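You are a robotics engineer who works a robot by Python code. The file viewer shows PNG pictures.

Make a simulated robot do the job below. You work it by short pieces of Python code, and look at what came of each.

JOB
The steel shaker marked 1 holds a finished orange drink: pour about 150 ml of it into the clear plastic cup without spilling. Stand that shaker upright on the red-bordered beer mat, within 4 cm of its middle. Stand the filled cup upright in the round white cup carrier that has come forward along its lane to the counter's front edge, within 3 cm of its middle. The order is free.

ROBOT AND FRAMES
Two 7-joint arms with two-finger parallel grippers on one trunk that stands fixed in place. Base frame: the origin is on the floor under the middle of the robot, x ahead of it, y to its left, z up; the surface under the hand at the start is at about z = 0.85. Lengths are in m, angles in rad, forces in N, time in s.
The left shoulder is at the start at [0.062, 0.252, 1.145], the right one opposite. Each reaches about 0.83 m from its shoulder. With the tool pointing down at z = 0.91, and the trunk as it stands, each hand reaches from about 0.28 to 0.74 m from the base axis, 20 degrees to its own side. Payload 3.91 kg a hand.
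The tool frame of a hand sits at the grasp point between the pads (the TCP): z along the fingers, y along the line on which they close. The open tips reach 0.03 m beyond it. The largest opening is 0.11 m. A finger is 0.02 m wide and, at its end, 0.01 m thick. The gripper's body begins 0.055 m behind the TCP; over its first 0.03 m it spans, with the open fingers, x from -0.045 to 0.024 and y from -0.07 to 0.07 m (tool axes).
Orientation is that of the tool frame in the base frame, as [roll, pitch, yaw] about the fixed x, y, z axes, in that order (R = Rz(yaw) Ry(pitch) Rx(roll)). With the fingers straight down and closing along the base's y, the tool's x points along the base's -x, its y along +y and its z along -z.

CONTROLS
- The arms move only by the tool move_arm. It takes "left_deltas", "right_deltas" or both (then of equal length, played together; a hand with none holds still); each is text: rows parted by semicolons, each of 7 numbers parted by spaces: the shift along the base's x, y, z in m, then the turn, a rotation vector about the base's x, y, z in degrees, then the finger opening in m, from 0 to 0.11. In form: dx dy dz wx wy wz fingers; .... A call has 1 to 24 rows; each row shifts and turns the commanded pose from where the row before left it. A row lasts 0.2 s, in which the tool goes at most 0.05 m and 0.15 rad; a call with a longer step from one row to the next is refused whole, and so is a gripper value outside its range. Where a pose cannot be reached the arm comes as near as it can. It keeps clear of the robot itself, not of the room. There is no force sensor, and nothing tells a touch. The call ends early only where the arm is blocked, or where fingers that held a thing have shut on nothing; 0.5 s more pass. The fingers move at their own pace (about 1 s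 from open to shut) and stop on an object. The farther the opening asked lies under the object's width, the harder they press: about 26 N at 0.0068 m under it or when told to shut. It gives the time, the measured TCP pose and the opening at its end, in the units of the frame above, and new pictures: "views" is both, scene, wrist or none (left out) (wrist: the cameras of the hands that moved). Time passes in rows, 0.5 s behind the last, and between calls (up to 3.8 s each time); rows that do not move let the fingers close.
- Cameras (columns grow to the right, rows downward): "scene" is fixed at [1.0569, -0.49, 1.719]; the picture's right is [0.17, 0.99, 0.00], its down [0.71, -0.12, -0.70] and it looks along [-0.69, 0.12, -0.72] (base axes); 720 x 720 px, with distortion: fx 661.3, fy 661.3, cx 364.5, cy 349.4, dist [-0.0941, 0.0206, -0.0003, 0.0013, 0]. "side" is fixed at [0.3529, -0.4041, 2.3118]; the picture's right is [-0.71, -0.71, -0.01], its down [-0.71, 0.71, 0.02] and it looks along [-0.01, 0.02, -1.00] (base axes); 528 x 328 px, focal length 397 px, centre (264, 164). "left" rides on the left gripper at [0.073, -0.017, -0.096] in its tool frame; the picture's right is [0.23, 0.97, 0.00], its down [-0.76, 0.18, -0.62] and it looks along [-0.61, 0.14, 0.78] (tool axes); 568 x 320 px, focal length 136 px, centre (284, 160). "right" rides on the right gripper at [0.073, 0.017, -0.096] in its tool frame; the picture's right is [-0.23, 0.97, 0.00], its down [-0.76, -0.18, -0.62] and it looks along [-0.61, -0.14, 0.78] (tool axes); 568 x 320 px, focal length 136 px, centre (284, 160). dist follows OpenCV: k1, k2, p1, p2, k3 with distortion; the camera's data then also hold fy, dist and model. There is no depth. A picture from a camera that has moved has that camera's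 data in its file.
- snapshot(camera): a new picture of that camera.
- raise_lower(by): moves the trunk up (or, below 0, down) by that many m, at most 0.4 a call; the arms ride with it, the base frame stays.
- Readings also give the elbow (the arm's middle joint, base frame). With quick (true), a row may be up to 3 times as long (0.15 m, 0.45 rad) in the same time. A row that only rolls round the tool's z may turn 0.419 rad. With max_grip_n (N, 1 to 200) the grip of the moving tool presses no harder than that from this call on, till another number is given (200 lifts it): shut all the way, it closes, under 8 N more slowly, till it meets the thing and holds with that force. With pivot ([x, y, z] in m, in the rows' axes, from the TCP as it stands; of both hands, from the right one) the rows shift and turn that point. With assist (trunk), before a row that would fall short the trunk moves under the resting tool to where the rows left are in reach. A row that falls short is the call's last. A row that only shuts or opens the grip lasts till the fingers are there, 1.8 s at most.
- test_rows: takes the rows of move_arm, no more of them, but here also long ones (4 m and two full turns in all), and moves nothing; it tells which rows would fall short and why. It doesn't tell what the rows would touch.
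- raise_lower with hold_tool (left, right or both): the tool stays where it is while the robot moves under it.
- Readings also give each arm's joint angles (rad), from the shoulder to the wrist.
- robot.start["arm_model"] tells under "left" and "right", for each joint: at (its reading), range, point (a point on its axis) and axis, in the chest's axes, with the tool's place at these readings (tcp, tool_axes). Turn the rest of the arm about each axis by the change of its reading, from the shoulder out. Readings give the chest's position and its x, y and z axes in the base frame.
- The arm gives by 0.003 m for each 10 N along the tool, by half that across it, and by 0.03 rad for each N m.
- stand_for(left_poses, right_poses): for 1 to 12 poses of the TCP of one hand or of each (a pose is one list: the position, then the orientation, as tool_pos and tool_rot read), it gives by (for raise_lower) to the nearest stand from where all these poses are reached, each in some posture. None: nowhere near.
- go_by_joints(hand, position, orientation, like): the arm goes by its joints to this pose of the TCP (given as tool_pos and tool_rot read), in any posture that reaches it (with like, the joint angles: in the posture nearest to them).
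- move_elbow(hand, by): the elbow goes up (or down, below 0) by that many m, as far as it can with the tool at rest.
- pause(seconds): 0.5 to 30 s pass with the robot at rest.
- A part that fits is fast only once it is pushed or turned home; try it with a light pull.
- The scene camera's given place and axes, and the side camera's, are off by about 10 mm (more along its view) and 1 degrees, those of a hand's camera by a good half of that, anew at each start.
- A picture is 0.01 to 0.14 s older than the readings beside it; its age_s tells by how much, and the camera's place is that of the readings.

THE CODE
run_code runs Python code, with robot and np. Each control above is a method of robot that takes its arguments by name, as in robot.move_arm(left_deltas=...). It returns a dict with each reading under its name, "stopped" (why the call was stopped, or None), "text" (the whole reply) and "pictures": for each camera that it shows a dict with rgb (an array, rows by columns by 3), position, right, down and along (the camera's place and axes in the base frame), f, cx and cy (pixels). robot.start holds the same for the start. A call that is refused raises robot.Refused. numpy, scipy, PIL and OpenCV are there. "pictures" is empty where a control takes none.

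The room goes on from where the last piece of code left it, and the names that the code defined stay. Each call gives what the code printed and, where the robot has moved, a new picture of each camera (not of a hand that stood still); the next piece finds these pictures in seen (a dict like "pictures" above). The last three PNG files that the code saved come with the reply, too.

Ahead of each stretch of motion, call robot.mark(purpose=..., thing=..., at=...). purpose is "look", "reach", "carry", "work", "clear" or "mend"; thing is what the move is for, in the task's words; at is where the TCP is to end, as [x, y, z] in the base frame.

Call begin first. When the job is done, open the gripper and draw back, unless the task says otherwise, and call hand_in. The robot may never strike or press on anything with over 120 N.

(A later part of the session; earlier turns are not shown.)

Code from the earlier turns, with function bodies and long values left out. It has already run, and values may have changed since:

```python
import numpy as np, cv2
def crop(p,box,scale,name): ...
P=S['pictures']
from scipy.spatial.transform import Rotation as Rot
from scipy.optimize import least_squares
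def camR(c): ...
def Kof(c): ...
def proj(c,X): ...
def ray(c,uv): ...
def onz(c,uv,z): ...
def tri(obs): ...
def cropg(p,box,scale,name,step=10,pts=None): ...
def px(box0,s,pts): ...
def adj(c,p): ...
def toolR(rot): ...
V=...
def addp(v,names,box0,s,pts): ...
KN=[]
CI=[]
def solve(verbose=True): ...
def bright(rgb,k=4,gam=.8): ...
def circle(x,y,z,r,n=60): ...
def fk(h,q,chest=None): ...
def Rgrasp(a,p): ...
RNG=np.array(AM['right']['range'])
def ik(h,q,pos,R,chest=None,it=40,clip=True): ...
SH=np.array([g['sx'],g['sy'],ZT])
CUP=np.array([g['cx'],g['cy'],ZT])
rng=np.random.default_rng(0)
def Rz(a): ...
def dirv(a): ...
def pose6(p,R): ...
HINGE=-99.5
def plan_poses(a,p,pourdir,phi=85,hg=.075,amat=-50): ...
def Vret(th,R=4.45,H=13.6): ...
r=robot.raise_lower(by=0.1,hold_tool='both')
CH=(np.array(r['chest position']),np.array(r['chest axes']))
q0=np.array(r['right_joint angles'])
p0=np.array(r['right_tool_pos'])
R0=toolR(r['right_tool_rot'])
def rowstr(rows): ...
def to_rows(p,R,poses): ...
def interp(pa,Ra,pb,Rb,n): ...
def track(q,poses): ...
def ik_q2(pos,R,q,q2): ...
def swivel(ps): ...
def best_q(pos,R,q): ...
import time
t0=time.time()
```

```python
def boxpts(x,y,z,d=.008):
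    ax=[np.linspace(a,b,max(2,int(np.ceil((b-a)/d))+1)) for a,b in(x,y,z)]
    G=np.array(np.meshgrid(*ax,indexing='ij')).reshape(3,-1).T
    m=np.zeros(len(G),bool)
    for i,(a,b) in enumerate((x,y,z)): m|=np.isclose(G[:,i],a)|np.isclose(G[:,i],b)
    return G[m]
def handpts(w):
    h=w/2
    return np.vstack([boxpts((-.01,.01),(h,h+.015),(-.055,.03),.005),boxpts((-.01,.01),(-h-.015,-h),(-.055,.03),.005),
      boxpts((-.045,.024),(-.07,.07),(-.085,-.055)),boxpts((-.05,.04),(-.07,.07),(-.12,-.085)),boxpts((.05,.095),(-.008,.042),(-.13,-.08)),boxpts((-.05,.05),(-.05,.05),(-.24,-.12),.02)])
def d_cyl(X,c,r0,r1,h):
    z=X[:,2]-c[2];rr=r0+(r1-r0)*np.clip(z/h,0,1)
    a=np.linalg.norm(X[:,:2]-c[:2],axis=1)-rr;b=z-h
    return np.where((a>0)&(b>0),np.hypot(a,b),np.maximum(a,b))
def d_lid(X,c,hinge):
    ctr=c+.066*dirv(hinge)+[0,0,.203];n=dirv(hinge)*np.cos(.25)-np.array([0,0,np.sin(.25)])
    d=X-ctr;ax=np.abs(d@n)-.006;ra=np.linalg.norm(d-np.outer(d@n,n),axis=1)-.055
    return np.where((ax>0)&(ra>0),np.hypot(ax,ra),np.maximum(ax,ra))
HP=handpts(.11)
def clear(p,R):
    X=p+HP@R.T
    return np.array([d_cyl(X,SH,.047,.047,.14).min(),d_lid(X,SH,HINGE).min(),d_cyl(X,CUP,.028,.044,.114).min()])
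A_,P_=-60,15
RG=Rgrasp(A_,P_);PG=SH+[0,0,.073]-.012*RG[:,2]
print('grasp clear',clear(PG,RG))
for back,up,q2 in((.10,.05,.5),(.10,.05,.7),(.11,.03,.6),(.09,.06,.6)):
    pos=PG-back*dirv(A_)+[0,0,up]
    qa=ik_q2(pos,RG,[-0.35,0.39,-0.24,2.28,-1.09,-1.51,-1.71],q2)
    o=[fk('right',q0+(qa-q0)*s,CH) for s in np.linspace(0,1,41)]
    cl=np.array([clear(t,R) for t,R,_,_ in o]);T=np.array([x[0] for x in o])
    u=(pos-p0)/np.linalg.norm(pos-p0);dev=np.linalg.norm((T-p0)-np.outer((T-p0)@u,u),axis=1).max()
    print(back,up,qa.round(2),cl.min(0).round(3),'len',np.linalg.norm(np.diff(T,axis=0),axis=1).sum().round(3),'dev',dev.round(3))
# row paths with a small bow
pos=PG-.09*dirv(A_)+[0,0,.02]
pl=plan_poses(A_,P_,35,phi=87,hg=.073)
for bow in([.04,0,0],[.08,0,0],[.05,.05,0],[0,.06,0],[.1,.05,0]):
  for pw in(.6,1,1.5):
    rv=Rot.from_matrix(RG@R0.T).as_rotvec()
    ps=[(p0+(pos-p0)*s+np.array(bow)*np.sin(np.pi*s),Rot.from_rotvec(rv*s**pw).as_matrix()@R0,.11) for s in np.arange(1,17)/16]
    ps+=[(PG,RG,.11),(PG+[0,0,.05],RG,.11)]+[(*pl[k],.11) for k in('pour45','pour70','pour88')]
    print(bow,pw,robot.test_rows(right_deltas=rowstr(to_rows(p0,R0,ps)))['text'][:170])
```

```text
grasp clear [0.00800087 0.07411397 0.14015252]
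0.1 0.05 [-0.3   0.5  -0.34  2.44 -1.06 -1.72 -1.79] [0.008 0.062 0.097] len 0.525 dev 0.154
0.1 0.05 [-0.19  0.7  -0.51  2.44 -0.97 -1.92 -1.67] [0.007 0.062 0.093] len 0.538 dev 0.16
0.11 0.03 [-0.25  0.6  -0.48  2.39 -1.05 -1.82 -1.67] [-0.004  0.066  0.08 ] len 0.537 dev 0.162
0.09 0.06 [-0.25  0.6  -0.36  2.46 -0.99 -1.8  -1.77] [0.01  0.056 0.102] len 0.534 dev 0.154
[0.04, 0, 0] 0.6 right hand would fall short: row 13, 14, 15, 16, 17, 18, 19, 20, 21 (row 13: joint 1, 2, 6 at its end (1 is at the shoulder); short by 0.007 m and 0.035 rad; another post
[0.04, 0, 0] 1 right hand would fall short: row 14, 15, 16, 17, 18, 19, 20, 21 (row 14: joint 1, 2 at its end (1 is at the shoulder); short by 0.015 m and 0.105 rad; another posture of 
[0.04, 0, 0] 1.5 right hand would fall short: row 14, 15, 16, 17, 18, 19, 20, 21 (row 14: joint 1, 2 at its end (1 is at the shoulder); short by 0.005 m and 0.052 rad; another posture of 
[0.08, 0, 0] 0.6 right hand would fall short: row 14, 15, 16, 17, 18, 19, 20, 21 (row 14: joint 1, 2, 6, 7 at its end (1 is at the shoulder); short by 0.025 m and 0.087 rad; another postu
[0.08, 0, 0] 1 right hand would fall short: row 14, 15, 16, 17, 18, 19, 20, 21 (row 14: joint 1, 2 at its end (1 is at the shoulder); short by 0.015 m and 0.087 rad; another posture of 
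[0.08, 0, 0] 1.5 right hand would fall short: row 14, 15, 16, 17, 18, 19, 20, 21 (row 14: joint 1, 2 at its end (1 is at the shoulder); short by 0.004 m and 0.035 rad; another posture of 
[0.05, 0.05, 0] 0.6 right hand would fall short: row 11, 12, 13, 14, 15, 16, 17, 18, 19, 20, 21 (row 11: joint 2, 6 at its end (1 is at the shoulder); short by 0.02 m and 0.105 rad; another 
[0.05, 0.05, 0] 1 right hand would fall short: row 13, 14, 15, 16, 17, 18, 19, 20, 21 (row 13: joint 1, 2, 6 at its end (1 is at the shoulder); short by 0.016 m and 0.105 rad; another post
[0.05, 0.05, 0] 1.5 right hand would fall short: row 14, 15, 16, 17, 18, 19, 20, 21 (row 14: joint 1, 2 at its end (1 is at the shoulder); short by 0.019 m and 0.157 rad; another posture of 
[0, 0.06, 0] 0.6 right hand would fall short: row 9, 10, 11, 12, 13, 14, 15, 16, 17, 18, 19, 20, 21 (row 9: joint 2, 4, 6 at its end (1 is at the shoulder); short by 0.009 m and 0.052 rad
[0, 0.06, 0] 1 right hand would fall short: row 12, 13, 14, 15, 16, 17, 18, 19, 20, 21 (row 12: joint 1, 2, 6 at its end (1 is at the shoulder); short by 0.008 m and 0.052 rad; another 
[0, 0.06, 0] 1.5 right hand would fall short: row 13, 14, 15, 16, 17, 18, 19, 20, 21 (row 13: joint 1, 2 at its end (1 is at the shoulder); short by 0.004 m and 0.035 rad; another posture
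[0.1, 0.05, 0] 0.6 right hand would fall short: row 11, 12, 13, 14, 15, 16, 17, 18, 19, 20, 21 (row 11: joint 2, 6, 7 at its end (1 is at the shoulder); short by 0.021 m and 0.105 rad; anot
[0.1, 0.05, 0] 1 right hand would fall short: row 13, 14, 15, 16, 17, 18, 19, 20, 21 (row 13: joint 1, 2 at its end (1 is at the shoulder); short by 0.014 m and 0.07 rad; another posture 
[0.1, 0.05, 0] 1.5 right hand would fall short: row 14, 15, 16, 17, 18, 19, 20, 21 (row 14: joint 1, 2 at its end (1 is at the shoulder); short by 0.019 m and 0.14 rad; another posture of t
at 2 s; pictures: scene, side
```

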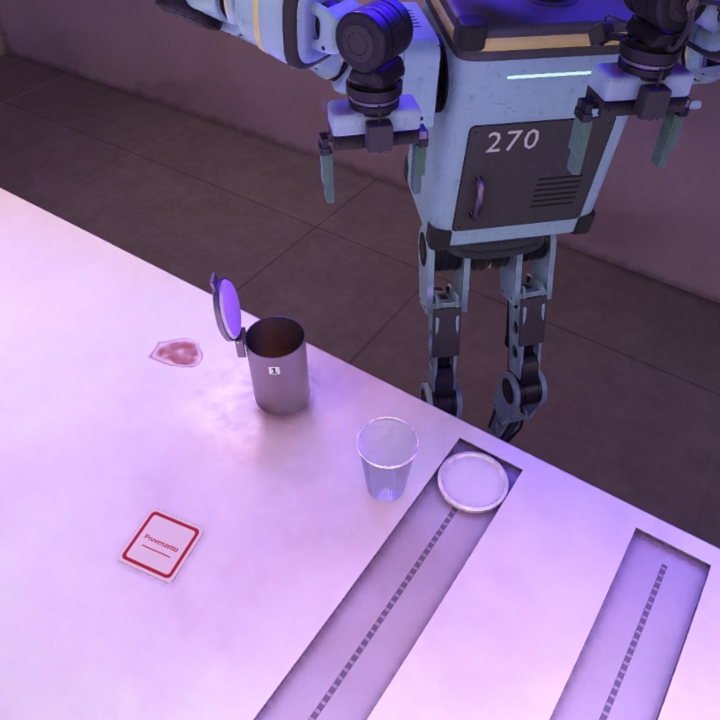

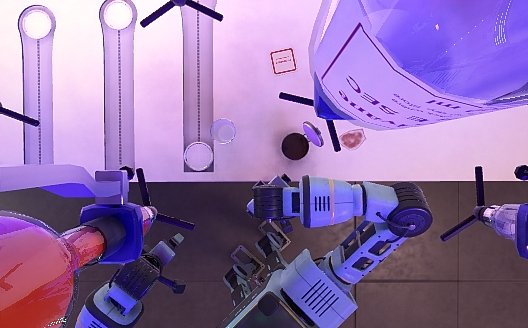

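```python
PRE=PG-.095*dirv(A_)+[0,0,.02]
print(PRE,clear(PRE,RG))
res=[]
for x in(.26,.28,.30,.32):
 for y in(-.32,-.34,-.36):
  for z in(.96,.99,1.02,1.06):
   for a,p in((-60,15),(-60,25),(-50,20)):
    pos=np.array([x,y,z]);R=Rgrasp(a,p)
    qa=ik_q2(pos,R,[-0.35,0.39,-0.24,2.28,-1.09,-1.51,-1.71],.35)
    m=np.min(np.minimum(qa-RNG[:,0],RNG[:,1]-qa))
    if m<.08: continue
    o=[fk('right',q0+(qa-q0)*s,CH) for s in np.linspace(0,1,21)]
    cl=np.array([clear(t,R_) for t,R_,_,_ in o[10:]]);T=np.array([x_[0] for x_ in o])
    L=np.linalg.norm(np.diff(T,axis=0),axis=1).sum()+np.linalg.norm(pos-PRE)
    if cl.min()>.04: res.append((round(L,3),pos,a,p,qa.round(2),cl.min(0).round(3),o[-1][2][5].round(2)))
res.sort(key=lambda s:s[0])
for x in res[:20]:print(*x)
```

```text
[ 0.25486489 -0.39856845  0.94510583] [0.04602565 0.11205715 0.14948792]
0.567 [ 0.26 -0.32  0.99] -60 15 [-0.13  0.35 -0.59  2.42 -1.27 -1.85 -1.94] [0.052 0.111 0.105] [ 0.17 -0.16  1.04]
0.579 [ 0.28 -0.32  0.99] -60 15 [-0.06  0.35 -0.58  2.38 -1.23 -1.86 -1.95] [0.05  0.108 0.092] [ 0.19 -0.16  1.04]
0.592 [ 0.32 -0.32  0.99] -50 20 [-0.04  0.35 -0.48  2.4  -1.   -1.7  -2.04] [0.04  0.111 0.08 ] [ 0.21 -0.18  1.05]
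0.595 [ 0.3  -0.34  1.02] -60 15 [-0.    0.35 -0.49  2.42 -1.16 -1.85 -2.06] [0.053 0.117 0.102] [ 0.21 -0.18  1.07]
0.596 [ 0.3  -0.32  0.99] -60 15 [ 0.    0.35 -0.58  2.33 -1.19 -1.87 -1.95] [0.043 0.106 0.08 ] [ 0.21 -0.16  1.04]
0.601 [ 0.3  -0.32  1.02] -60 15 [ 0.05  0.35 -0.59  2.4  -1.19 -1.92 -2.06] [0.061 0.119 0.103] [ 0.21 -0.16  1.07]
0.615 [ 0.32 -0.34  1.02] -60 15 [ 0.06  0.35 -0.49  2.37 -1.12 -1.85 -2.06] [0.051 0.116 0.089] [ 0.23 -0.18  1.07]
0.621 [ 0.32 -0.32  1.02] -60 15 [ 0.12  0.35 -0.58  2.35 -1.15 -1.93 -2.05] [0.059 0.117 0.09 ] [ 0.23 -0.16  1.07]
at 2 s; pictures: none, as the robot has not moved
```

```python
pos=np.array([.29,-.342,1.012])
qa=ik_q2(pos,RG,[-0.35,0.39,-0.24,2.28,-1.09,-1.51,-1.71],.3)
o=[fk('right',q0+(qa-q0)*s,CH) for s in np.linspace(0,1,41)]
cl=np.array([clear(t,R_) for t,R_,_,_ in o]).min(0);print(qa,cl)
assert cl.min()>.04
robot.mark(purpose='reach',thing='steel shaker marked 1',at=[float(v) for v in PG])
e=pose6(pos,RG)
r=robot.go_by_joints(hand='right',position=e[:3],orientation=e[3:],like=[float(v) for v in qa]);print(r['text'])
```

```text
[-0.08045275  0.3        -0.44875151  2.43052675 -1.19151074 -1.76678514
 -2.05544126] [0.04644471 0.10643095 0.10316461]
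Traceback (most recent call last):
  File "code16", line 9, in <module>
    r=robot.go_by_joints(hand='right',position=e[:3],orientation=e[3:],like=[float(v) for v in qa]);print(r['text'])
Refused: it found no way there; nothing moved
at 2 s; pictures: scene, side
```

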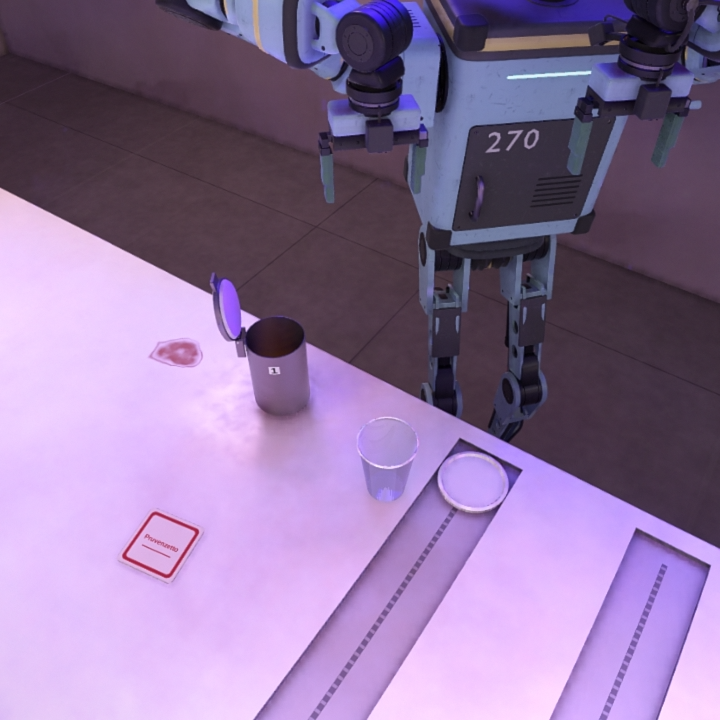

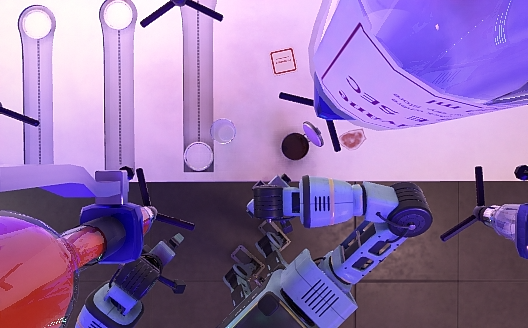

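```python
for pos,a,p in(([.29,-.342,1.012],-60,15),(PRE,-60,15),(PG,-60,15),([.33,-.37,1.03],-45,15),([.35,-.36,1.03],-30,15),([.33,-.36,.98],-30,15),([.35,-.36,1.0],-15,15)):
    pos=np.array(pos);R=Rgrasp(a,p);qa=ik_q2(pos,R,[-0.35,0.39,-0.24,2.28,-1.09,-1.51,-1.71],.5)
    print(pos,a,p,qa.round(2),fk('right',qa,CH)[2][5].round(2),robot.stand_for(right_poses=[pose6(pos,R)])['text'])
```

```text
[ 0.29  -0.342  1.012] -60 15 [ 0.05  0.5  -0.61  2.43 -1.09 -1.99 -1.95] [ 0.2  -0.18  1.06] by: None
[ 0.25486489 -0.39856845  0.94510583] -60 15 [-0.32  0.5  -0.34  2.35 -1.06 -1.67 -1.7 ] [ 0.16 -0.24  0.99] by: 0.0
[ 0.30236489 -0.48084086  0.92510583] -60 15 [-0.28  0.5  -0.07  2.17 -0.87 -1.41 -1.7 ] [ 0.21 -0.32  0.97] by: 0.0
[ 0.33 -0.37  1.03] -45 15 [-0.09  0.5  -0.3   2.5  -0.84 -1.58 -2.07] [ 0.2  -0.24  1.08] by: 0.0
[ 0.35 -0.36  1.03] -30 15 [-0.19  0.5  -0.16  2.52 -0.64 -1.27 -2.17] [ 0.19 -0.27  1.08] by: -0.5
[ 0.33 -0.36  0.98] -30 15 [-0.33  0.5  -0.19  2.43 -0.8  -1.14 -1.99] [ 0.17 -0.27  1.03] by: 0.0
[ 0.35 -0.36  1.  ] -15 15 [-0.38  0.5   0.03  2.46 -0.43 -0.84 -2.26] [ 0.17 -0.31  1.05] by: 0.0
at 2 s; pictures: scene, side
```

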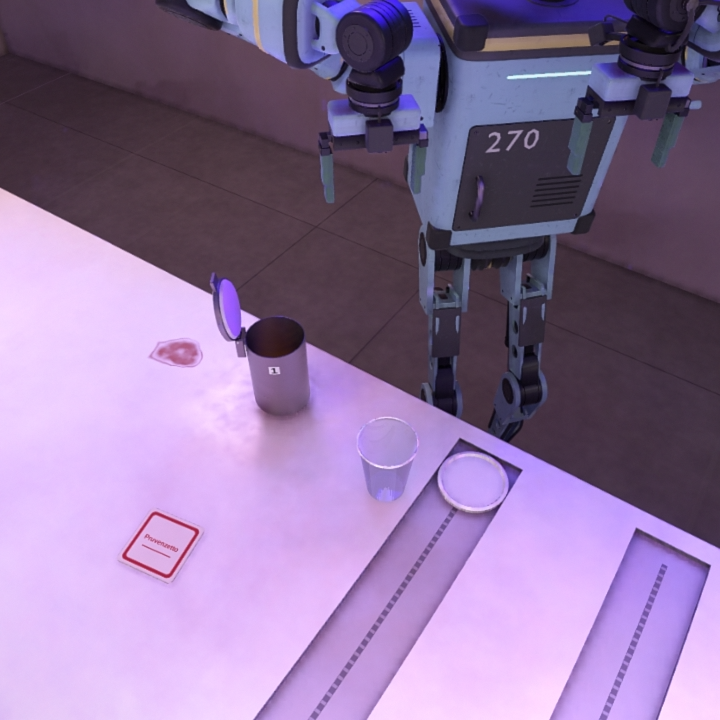

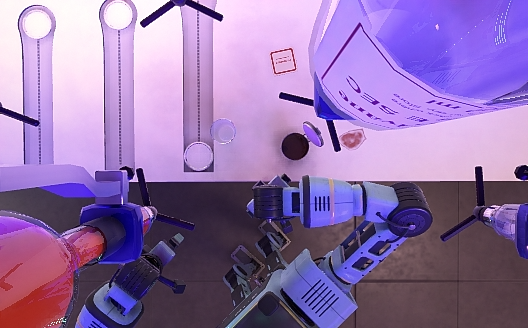

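```python
res=[]
for x in(.29,.31,.33,.35):
 for y in(-.35,-.37,-.39):
  for z in(.99,1.02,1.05):
   for a,p in((-45,10),(-45,0),(-35,10),(-35,0)):
    pos=np.array([x,y,z]);R=Rgrasp(a,p)
    qa=ik_q2(pos,R,[-0.35,0.39,-0.24,2.28,-1.09,-1.51,-1.71],.55)
    m=np.min(np.minimum(qa-RNG[:,0],RNG[:,1]-qa))
    if m<.07 or (pos-.19*R[:,2])[1]>-.235: continue
    o=[fk('right',q0+(qa-q0)*s,CH) for s in np.linspace(0,1,21)]
    cl=np.array([clear(t,R_) for t,R_,_,_ in o[10:]]);T=np.array([x_[0] for x_ in o])
    L=np.linalg.norm(np.diff(T,axis=0),axis=1).sum()+np.linalg.norm(pos-PRE)
    if cl.min()>.035: res.append((round(L,3),pos,a,p,qa.round(2),cl.min(0).round(3),o[-1][2][5].round(2)))
res.sort(key=lambda s:s[0])
for x in res[:20]:print(*x)
```

```text
0.53 [ 0.35 -0.35  1.05] -35 0 [-0.14  0.55 -0.35  2.44 -1.06 -1.3  -1.94] [0.057 0.109 0.104] [ 0.19 -0.24  1.05]
0.538 [ 0.35 -0.37  1.05] -35 0 [-0.19  0.55 -0.25  2.44 -1.02 -1.23 -1.93] [0.051 0.103 0.1  ] [ 0.19 -0.26  1.05]
0.546 [ 0.33 -0.37  1.05] -45 0 [-0.12  0.55 -0.38  2.44 -1.13 -1.49 -1.93] [0.051 0.102 0.108] [ 0.2  -0.24  1.05]
0.549 [ 0.35 -0.39  1.05] -35 0 [-0.24  0.55 -0.16  2.44 -0.97 -1.17 -1.92] [0.043 0.084 0.098] [ 0.19 -0.28  1.05]
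0.557 [ 0.33 -0.39  1.05] -45 0 [-0.17  0.55 -0.28  2.44 -1.09 -1.42 -1.92] [0.051 0.083 0.107] [ 0.2  -0.26  1.05]
0.564 [ 0.35 -0.37  1.05] -45 0 [-0.05  0.55 -0.39  2.39 -1.1  -1.49 -1.94] [0.051 0.105 0.095] [ 0.22 -0.24  1.05]
0.574 [ 0.35 -0.39  1.05] -45 0 [-0.1   0.55 -0.29  2.39 -1.06 -1.42 -1.93] [0.051 0.086 0.094] [ 0.22 -0.26  1.05]
at 2 s; pictures: none, as the robot has not moved
```

```python
pos=np.array([.335,-.375,1.05]);R=Rgrasp(-42,0)
qa=ik_q2(pos,R,[-0.35,0.39,-0.24,2.28,-1.09,-1.51,-1.71],.55)
o=[fk('right',q0+(qa-q0)*s,CH) for s in np.linspace(0,1,41)]
cl=np.array([clear(t,R_) for t,R_,_,_ in o]).min(0);print(qa,cl)
assert cl.min()>.04
e=pose6(pos,R)
r=robot.go_by_joints(hand='right',position=e[:3],orientation=e[3:],like=[float(v) for v in qa]);print(r['text'])
```

```text
[-0.16084995  0.55       -0.31332099  2.44303642 -1.08965693 -1.39411874
 -1.92213892] [0.05099655 0.09718591 0.10527108]
solution.py:74: UserWarning: Gimbal lock detected. Setting third angle to zero since it is not possible to uniquely determine all angles.
time: 7.8
left_tool_pos: [0.3651, -0.0264, 1.301]
left_tool_rot: [3.14, 0.0, -3.14]
left_width: 0.1101
left_joint angles: [2.196, 0.131, -1.44, 1.499, 2.042, -1.78, 1.45]
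left_elbow: [0.3022, 0.2674, 1.41]
right_tool_pos: [0.3361, -0.3756, 1.0495]
right_tool_rot: [1.265, -1.565, 1.142]
right_width: 0.1102
right_joint angles: [0.175, 0.958, -0.771, 2.438, -0.941, -1.822, -1.662]
right_elbow: [0.0348, -0.5074, 1.0483]
trunk travel left (down, up): [-0.508, 0.006]
chest position: [-0.0112, -0.0004, 1.2583]
chest axes: [[0.9893, 0.0, -0.1456], [0.0, 1.0, 0.0], [0.1456, 0.0, 0.9893]]
at 8 s; pictures: scene, right, side
```

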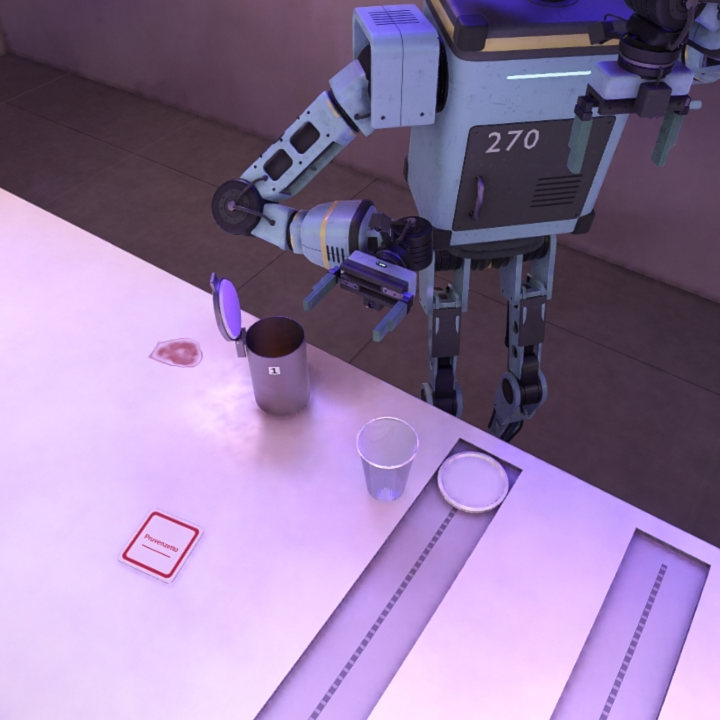

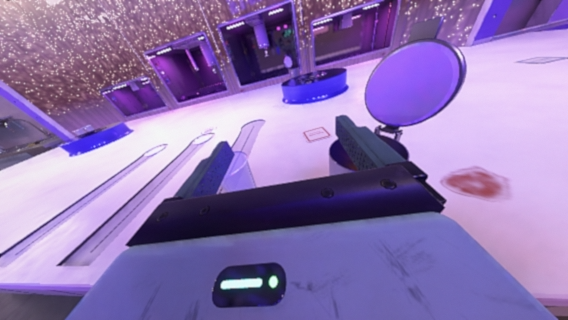

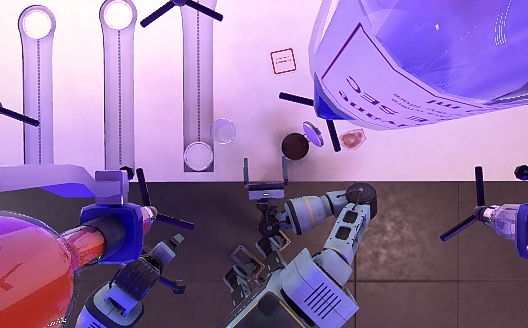

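```python
r1=r;seen1=dict(seen)
def cur(r): return np.array(r['right_tool_pos']),toolR(r['right_tool_rot'])
p1,R1=cur(r);q1=np.array(r['right_joint angles'])
for a in(-45,-52,-60):
  for pd in(10,25,40):
    pl=plan_poses(a,12,pd,phi=87,hg=.073);pg,Rg=pl['grasp']
    ps=interp(p1,R1,pg-.09*dirv(a)+[0,0,.015],Rg,4)+[(pg,Rg),(pg+[.02,0,.04],Rg)]+interp(pg+[.02,0,.04],Rg,*pl['pour45'],3)+interp(*pl['pour45'],*pl['pour70'],3)+interp(*pl['pour70'],*pl['pour88'],3)+[pl['pour45'],pl['mat']]
    print(a,pd,robot.test_rows(right_deltas=rowstr(to_rows(p1,R1,[(*x,.11) for x in ps])))['text'][:200])
cropg(seen['scene'],(290,240,430,350),8,'a.png')
cropg(seen['side'],(232,145,300,205),15,'b.png',5)
cropg(seen['right'],(290,105,420,175),9,'c.png')
```

```text
-45 10 every row is in reach
-45 25 every row is in reach
-45 40 every row is in reach
-52 10 every row is in reach
-52 25 every row is in reach
-52 40 every row is in reach
-60 10 right hand would fall short: row 11, 12, 13, 14, 15, 16 (row 11: joint 6, 7 at its end (1 is at the shoulder); short by 0.01 m and 0.105 rad; another posture of the arm reaches the last pose; with ass
-60 25 every row is in reach
-60 40 every row is in reach
at 8 s; pictures: scene, side, a.png, b.png, c.png
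```

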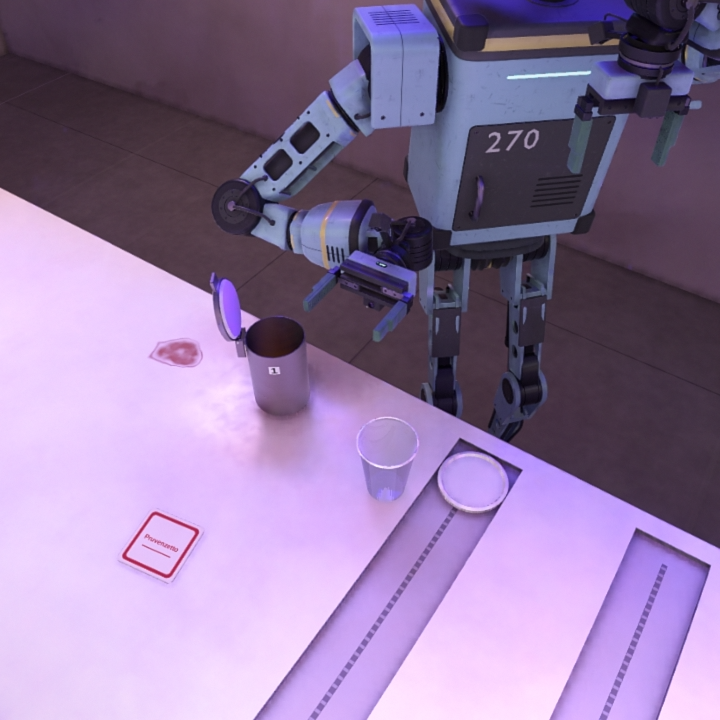

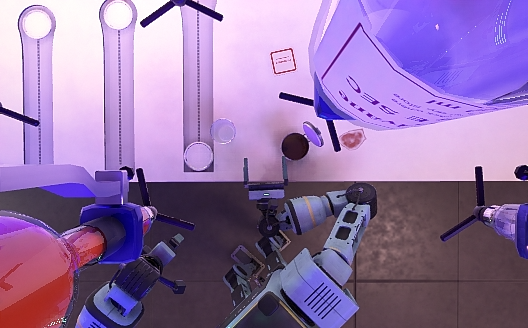

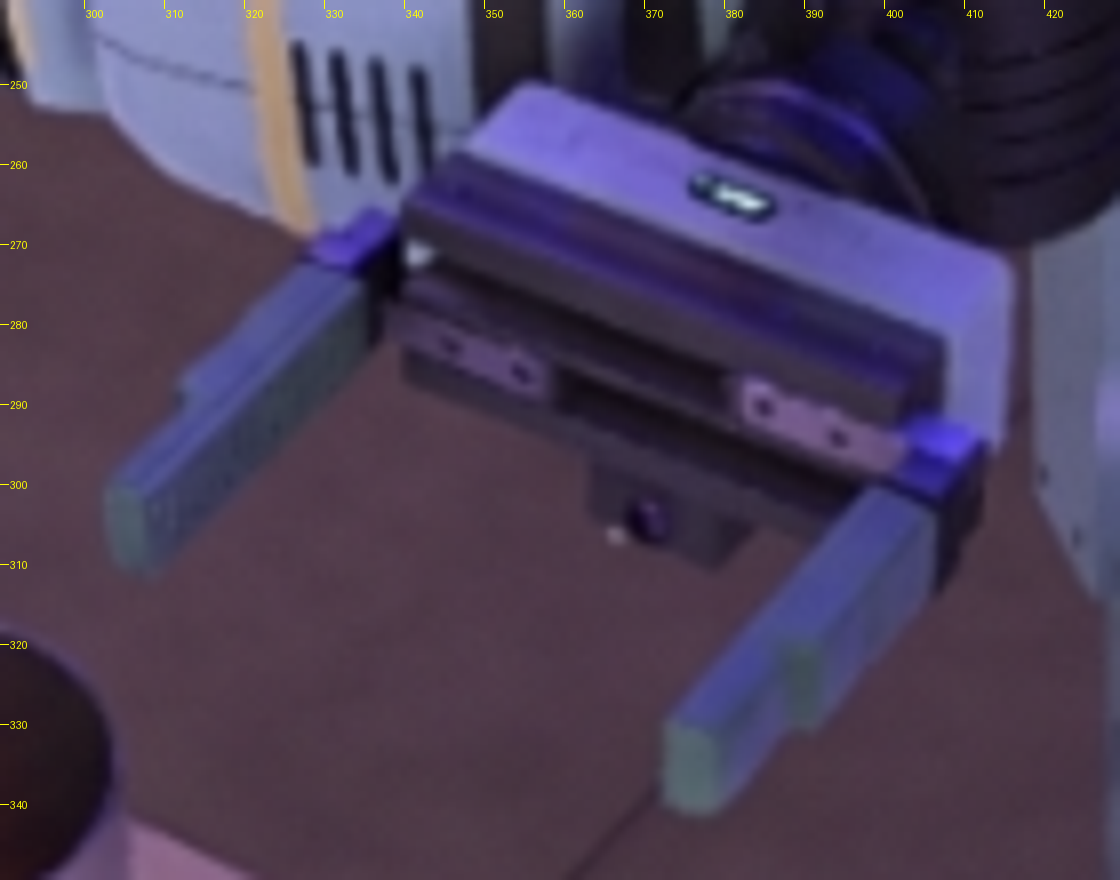

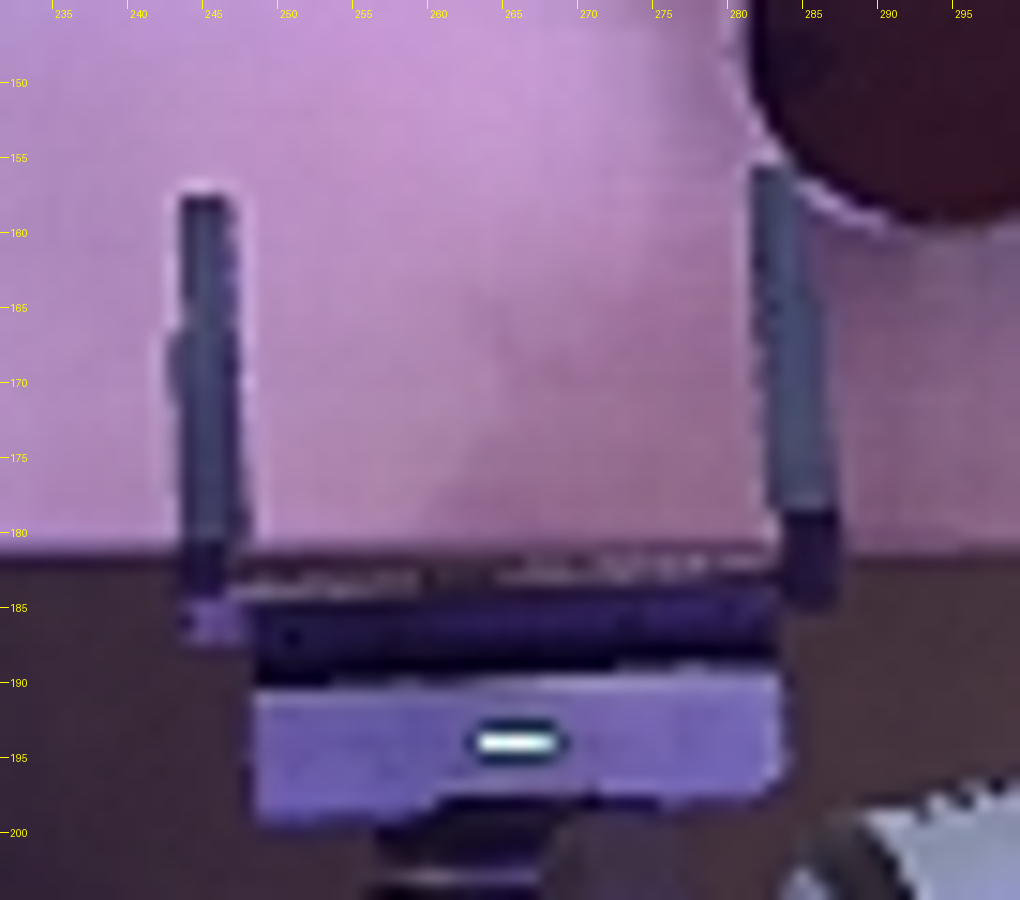

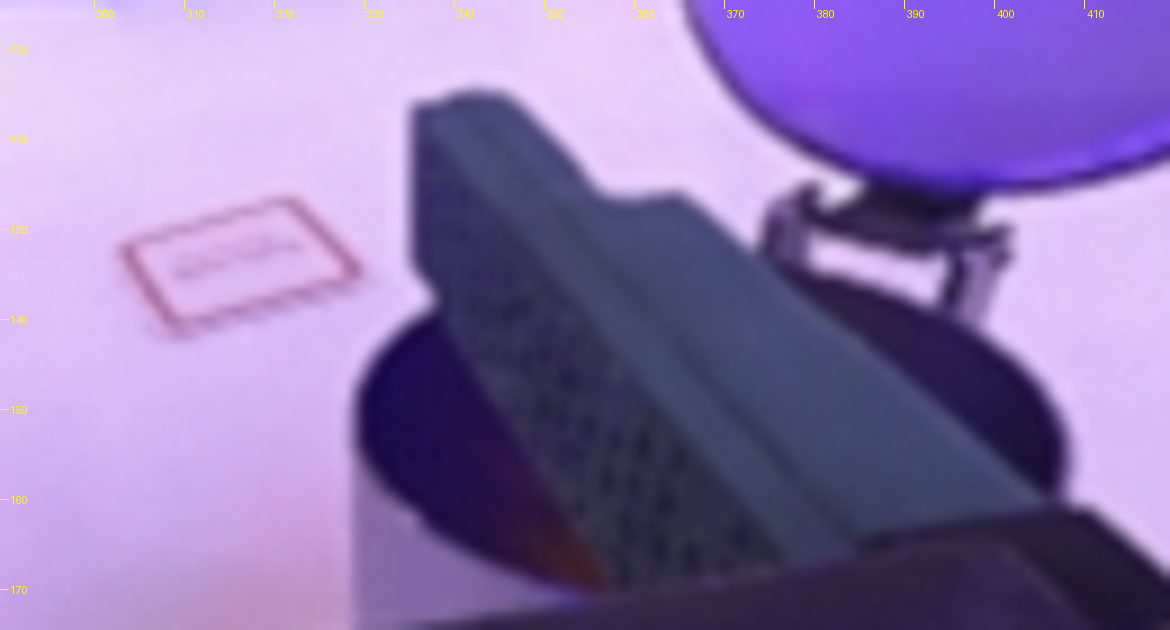

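```python
V['r1']=(seen1['right'],'right',R1)
addp('r1',['mTL','mTR','mBR','mBL'],(290,105),9,[(121,247),(291,196),(360,275),(175,335)])
CI.append(('r1','srim',px((290,105),9,[(353,410),(375,355),(425,315),(380,480),(470,555),(560,592),(850,278),(950,315),(1030,375),(1068,455)])))
for sg,uv in zip((1,-1),px((290,240),8,[(126,528),(693,768)])): KN.append(('scene',p1+R1@[0,sg*.06,.03],uv))
for sg,uv in zip((1,-1),px((232,145),15,[(772,163),(205,195)])): KN.append(('side',p1+R1@[0.008,sg*.06,.03],uv))
cp,g,pts,C=solve()
print('mat',np.mean([pts[k] for k in pts if k[0]=='m'],0))
```

```text
scene A1 [ 0. -0.]
scene B1 [-0.2 -0.1]
scene A2 [ 0.1 -0. ]
scene B2 [-0.1  0.1]
scene mBR [0.  0.2]
scene mBL [ 0.3 -0.1]
scene mTL [ 0.  -0.1]
scene mTR [ 0.1 -0. ]
side mTL [-0.1 -0.2]
side mTR [ 0.1 -0.4]
side mBR [-0. -0.]
side mBL [ 0.2 -0.1]
left mBR [ 0.  -0.3]
left mBL [-0.   0.1]
left mTL [0.1 0.1]
left mTR [-0.3 -0.2]
side A1 [-0.3 -0. ]
side B1 [-0.2  0.2]
left A1 [-0.3 -0.2]
left B1 [0.  0.3]
left A2 [-0.2 -0.1]
left B2 [ 0.4 -0.2]
right A1 [ 0.1 -0.1]
r1 mTL [ 0.2 -0.1]
r1 mTR [-0.3  0.4]
r1 mBR [0.  0.1]
r1 mBL [ 0.1 -0.8]
scene known [ 1.  -0.7]
scene known [-0.1 -0.4]
scene known [1.3 0.1]
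scene known [-0.4 -0.2]
scene known [0.9 0.7]
scene known [-0.8  0.6]
side known [-0.2 -0.1]
side known [-0.1 -0.2]
scene srim [-0.2  0.5  0.6  0.  -0.1  0.   0.5  1.   0.5  0.2  0.  -0.4]
scene sbot [ 0.3  0.1 -0.1  0.  -0.3]
side srim [ 0.1  0.2  0.2  0.2  0.2  0.  -0.1 -0. ]
right srim [-0.1 -0.2 -0.4 -0.  -0.2 -0.5 -0.2 -0.2 -0.4 -0.5]
left srim [-0.6 -0.2 -0.1 -0.2 -0.4  0.6  0.2 -1.3]
scene crim [-0.3 -0.1 -0.   0.1 -0.4 -0.4 -0.3  0.1  0.3 -0.  -0.2 -0.6]
scene cbot [ 0.1 -0.1 -0.4 -0.2  0.2]
side crim [ 0.3  0.3  0.2  0.2  0.1  0.1 -0.   0.2]
side cbot [ 0.3  0.6  0.2 -0.1]
right crim [ 0.2  0.7  0.4 -0.2  0.1  0.6  0.7  0.2]
left crim [ 0.5  0.1 -0.   0.2  0.3 -0.2 -0.   0. ]
scene car [-0.4 -0.   0.4  0.  -0.   0.1 -0.   0.5]
side car [ 0.1 -0.  -0.1 -0.2 -0.1 -0.1  0.1  0.2]
right car [ 0.3  0.5  0.2 -0.4  0.2  0.2 -0.1]
left car [-0.   0.1 -0.1 -0.2 -0.6 -0.7]
r1 srim [ 0.3  0.2 -0.3 -0.3 -0.1 -0.   0.   0.2  0.   0.1]
scene [-0.0038 -0.0005 -0.0078  0.0003 -0.0008 -0.0132]
side [-0.0034  0.0029  0.0091 -0.005  -0.0008 -0.0012]
left [-0.0014 -0.002  -0.0074  0.0159 -0.001   0.003 ]
right [-0.0084  0.0011 -0.0001 -0.0068  0.0057 -0.0021]
{'zt': (0.8495, 0.0012), 'sx': (0.3099, 0.0009), 'sy': (-0.4925, 0.0009), 'sh': (0.14, 0.0009), 'sr': (0.0458, 0.0003), 'srb': (0.0475, 0.0008), 'cx': (0.5209, 0.0009), 'cy': (-0.3575, 0.0006), 'ch': (0.1134, 0.001), 'cr': (0.0426, 0.0003), 'crb': (0.0277, 0.0006), 'kx': (0.5342, 0.0012), 'ky': (-0.2239, 0.0008), 'kz': (-0.0024, 0.0013), 'kr': (0.0547, 0.0004)}
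{'A1': array([ 0.454 , -0.222 ,  0.8495]), 'A2': array([ 0.6611, -0.0122,  0.8495]), 'B1': array([ 0.5319, -0.1431,  0.8495]), 'B2': array([0.7395, 0.0668, 0.8495]), 'mBL': array([ 0.5468, -0.6397,  0.8515]), 'mBR': array([ 0.5048, -0.7043,  0.8515]), 'mTL': array([ 0.6132, -0.683 ,  0.8515]), 'mTR': array([ 0.5705, -0.7479,  0.8515])}
mat [ 0.55881139 -0.69372495  0.85154342]
at 8 s; pictures: none, as the robot has not moved
```

```python
ZT=.85;SH=np.array([g['sx'],g['sy'],ZT]);CUP=np.array([g['cx'],g['cy'],ZT]);MAT=np.array([.5588,-.6937,ZT+.002]);HS=.14
A_,P_=-55,12
RG=Rgrasp(A_,P_);PG=SH+[0,0,.073]-.011*RG[:,2]
PRE=PG-.072*dirv(A_)+[0,0,.004]
def bez(Pts,s):
    Pts=[np.array(x,float) for x in Pts]
    while len(Pts)>1: Pts=[a+(b-a)*s for a,b in zip(Pts,Pts[1:])]
    return Pts[0]
def ease(n): 
    s=np.arange(1,n+1)/n; return .35*s+.65*(3*s*s-2*s**3)
def slerp(Ra,Rb,s): return Rot.from_rotvec(Rot.from_matrix(Rb@Ra.T).as_rotvec()*s).as_matrix()@Ra
ctrl=[p1,[.29,-.385,1.0],PRE-.035*dirv(A_)+[0,0,.012],PRE]
ps=[(bez(ctrl,s),slerp(R1,RG,s),.11) for s in ease(9)]
for (p,R,w),(q,e,el,wr) in zip(ps,track(q1,ps)): print(p.round(3),clear(p,R).round(3),q.round(2))
rows=rowstr(to_rows(p1,R1,ps));t=robot.test_rows(right_deltas=rows)['text'];print(t)
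assert t.startswith('every') and min(clear(p,R).min() for p,R,w in ps)>.02
r=robot.move_arm(right_deltas=rows);print(r['text']);CMD=(PRE,RG)
```

```text
[ 0.328 -0.377  1.04 ] [0.04  0.093 0.104] [ 0.15  0.96 -0.78  2.44 -0.95 -1.84 -1.64]
[ 0.314 -0.38   1.025] [0.024 0.085 0.106] [ 0.1   0.96 -0.79  2.43 -0.97 -1.86 -1.6 ]
[ 0.298 -0.384  1.006] [0.01  0.081 0.113] [ 0.05  0.96 -0.8   2.41 -0.98 -1.88 -1.54]
[ 0.282 -0.39   0.985] [0.018 0.08  0.124] [-0.    0.96 -0.81  2.39 -0.99 -1.9  -1.48]
[ 0.268 -0.396  0.966] [0.026 0.088 0.136] [-0.05  0.96 -0.8   2.36 -0.97 -1.92 -1.42]
[ 0.26  -0.404  0.95 ] [0.032 0.096 0.146] [-0.08  0.96 -0.79  2.33 -0.94 -1.92 -1.36]
[ 0.258 -0.412  0.938] [0.033 0.101 0.151] [-0.09  0.96 -0.77  2.31 -0.9  -1.91 -1.33]
[ 0.26  -0.42   0.932] [0.031 0.102 0.152] [-0.09  0.96 -0.75  2.29 -0.85 -1.91 -1.31]
[ 0.262 -0.425  0.929] [0.028 0.101 0.151] [-0.09  0.97 -0.74  2.28 -0.82 -1.9  -1.3 ]
every row is in reach
Traceback (most recent call last):
  File "code22", line 17, in <module>
    assert t.startswith('every') and min(clear(p,R).min() for p,R,w in ps)>.02
           ^^^^^^^^^^^^^^^^^^^^^^^^^^^^^^^^^^^^^^^^^^^^^^^^^^^^^^^^^^^^^^^^^^^
AssertionError
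at 8 s; pictures: scene, side
```

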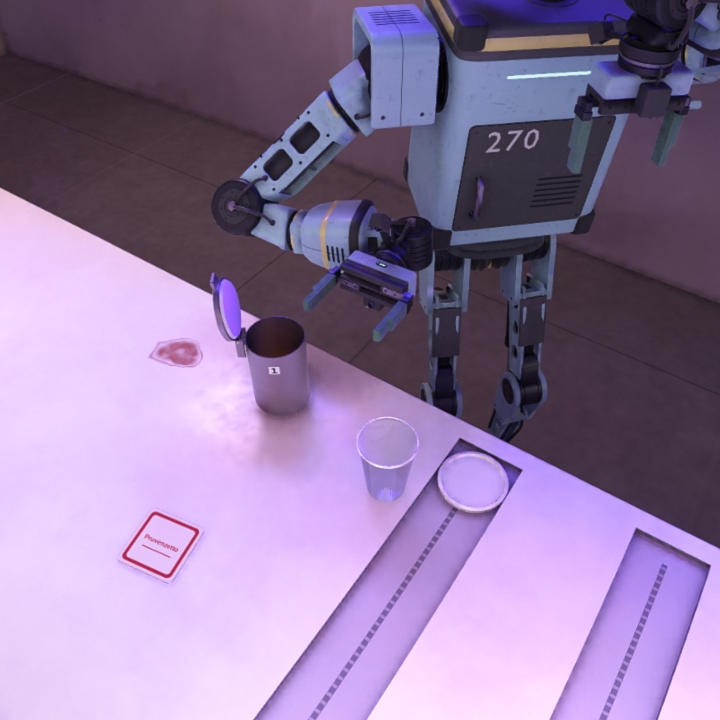

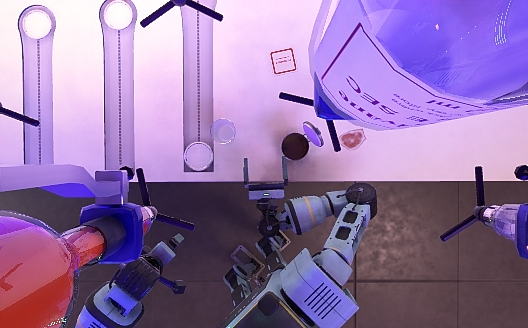

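```python
ctrl=[p1,[.277,-.383,1.025],PRE-.04*dirv(A_)+[0,0,.02],PRE]
ps=[(bez(ctrl,s),slerp(R1,RG,s),.11) for s in ease(9)]
for (p,R,w),(q,e,el,wr) in zip(ps,track(q1,ps)): print(p.round(3),clear(p,R).round(3),q.round(2))
rows=rowstr(to_rows(p1,R1,ps));t=robot.test_rows(right_deltas=rows)['text'];print(t)
mc=min(clear(bez(ctrl,s),slerp(R1,RG,s)).min() for s in np.linspace(0,1,50));print(mc)
assert t.startswith('every') and mc>.019
r=robot.move_arm(right_deltas=rows);print(r['text']);CMD=(PRE,RG)
```

```text
[ 0.326 -0.377  1.044] [0.044 0.094 0.108] [ 0.15  0.96 -0.78  2.45 -0.95 -1.85 -1.65]
[ 0.31  -0.379  1.034] [0.034 0.087 0.114] [ 0.1   0.97 -0.78  2.46 -0.97 -1.88 -1.62]
[ 0.292 -0.383  1.019] [0.022 0.083 0.122] [ 0.04  0.97 -0.8   2.46 -0.99 -1.91 -1.57]
[ 0.275 -0.388  0.998] [0.025 0.081 0.132] [-0.01  0.97 -0.8   2.44 -0.99 -1.93 -1.51]
[ 0.263 -0.394  0.977] [0.032 0.087 0.142] [-0.05  0.97 -0.81  2.4  -0.98 -1.94 -1.44]
[ 0.257 -0.402  0.958] [0.036 0.095 0.148] [-0.08  0.97 -0.79  2.36 -0.95 -1.94 -1.38]
[ 0.256 -0.411  0.943] [0.035 0.1   0.152] [-0.09  0.96 -0.78  2.32 -0.9  -1.93 -1.34]
[ 0.259 -0.419  0.934] [0.032 0.101 0.152] [-0.09  0.96 -0.75  2.3  -0.85 -1.91 -1.31]
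[ 0.262 -0.425  0.929] [0.028 0.101 0.151] [-0.09  0.97 -0.74  2.28 -0.82 -1.9  -1.3 ]
every row is in reach
0.02120578267109148
time: 10.0
left_tool_pos: [0.3649, -0.0263, 1.3014]
left_tool_rot: [3.14, 0.0, -3.14]
left_width: 0.1101
left_joint angles: [2.203, 0.131, -1.436, 1.499, 2.042, -1.782, 1.452]
left_elbow: [0.3044, 0.2637, 1.4112]
right_tool_pos: [0.2613, -0.4239, 0.929]
right_tool_rot: [-3.119, -1.364, -0.981]
right_width: 0.1102
right_joint angles: [-0.304, 0.75, -0.429, 2.281, -0.969, -1.684, -1.473]
right_elbow: [-0.0751, -0.4696, 1.0159]
right joints allow a turn about the tool's z of: [4.538, -1.745]
trunk travel left (down, up): [-0.508, 0.006]
chest position: [-0.0104, 0.0004, 1.2575]
chest axes: [[0.9886, 0.0, -0.1506], [0.0, 1.0, -0.0001], [0.1506, 0.0, 0.9886]]
at 10 s; pictures: scene, right, side
```

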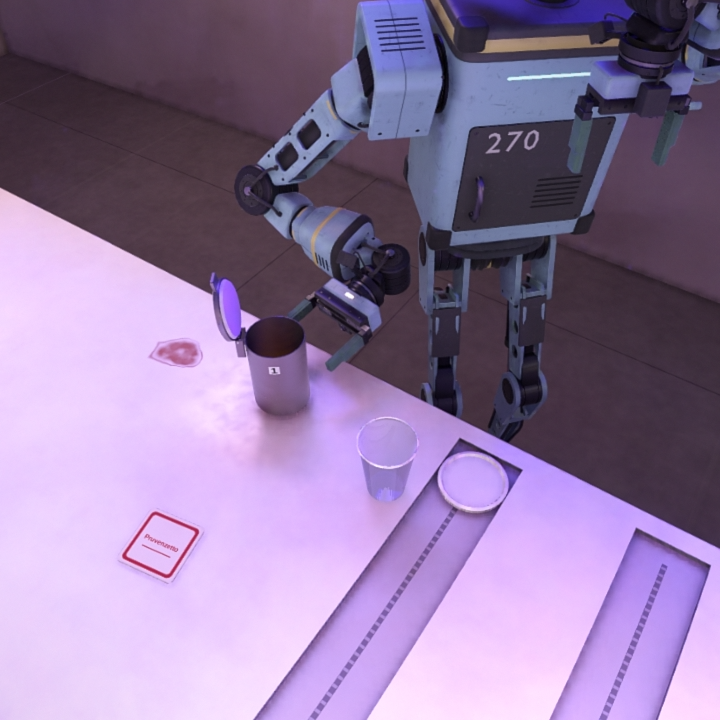

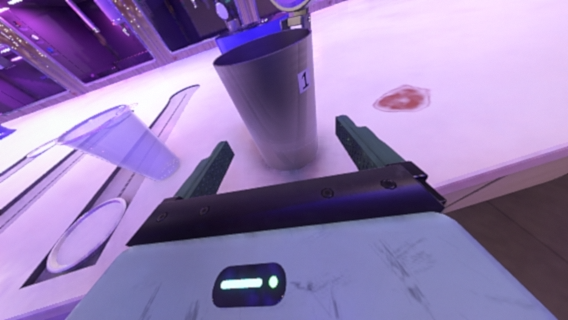

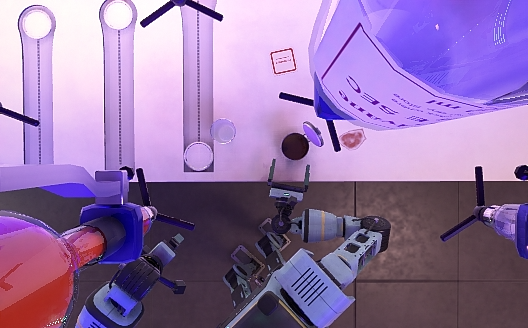

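```python
r2=r;seen2=dict(seen);p2,R2=cur(r)
def handcam(pic,R,h='right'): return adj(pic,np.r_[R@cp[h][:3],R@cp[h][3:]])
c2=handcam(seen2['right'],R2)
def fing(p,R,w): return p+np.array([[x,s*w/2,z] for s in(1,-1) for x in(-.01,.01) for z in np.linspace(-.03,.03,7)])@R.T
X=np.vstack([circle(*SH[:2],ZT+h,.046) for h in(0,.073,.14)]+[fing(p2,R2,.11)])
cropg(seen2['right'],(170,0,400,200),5,'a.png',10,proj(c2,X))
X=np.vstack([circle(*CUP[:2],ZT,.0277),circle(*CUP[:2],ZT+.113,.0426),circle(g['kx'],g['ky'],ZT-.0026,.0547)])
cropg(seen2['right'],(10,90,200,295),5.5,'b.png',10,proj(c2,X))
cropg(P['scene'],(430,430,530,525),11,'c.png',10)
```

```text
at 10 s; pictures: a.png, b.png, c.png
```

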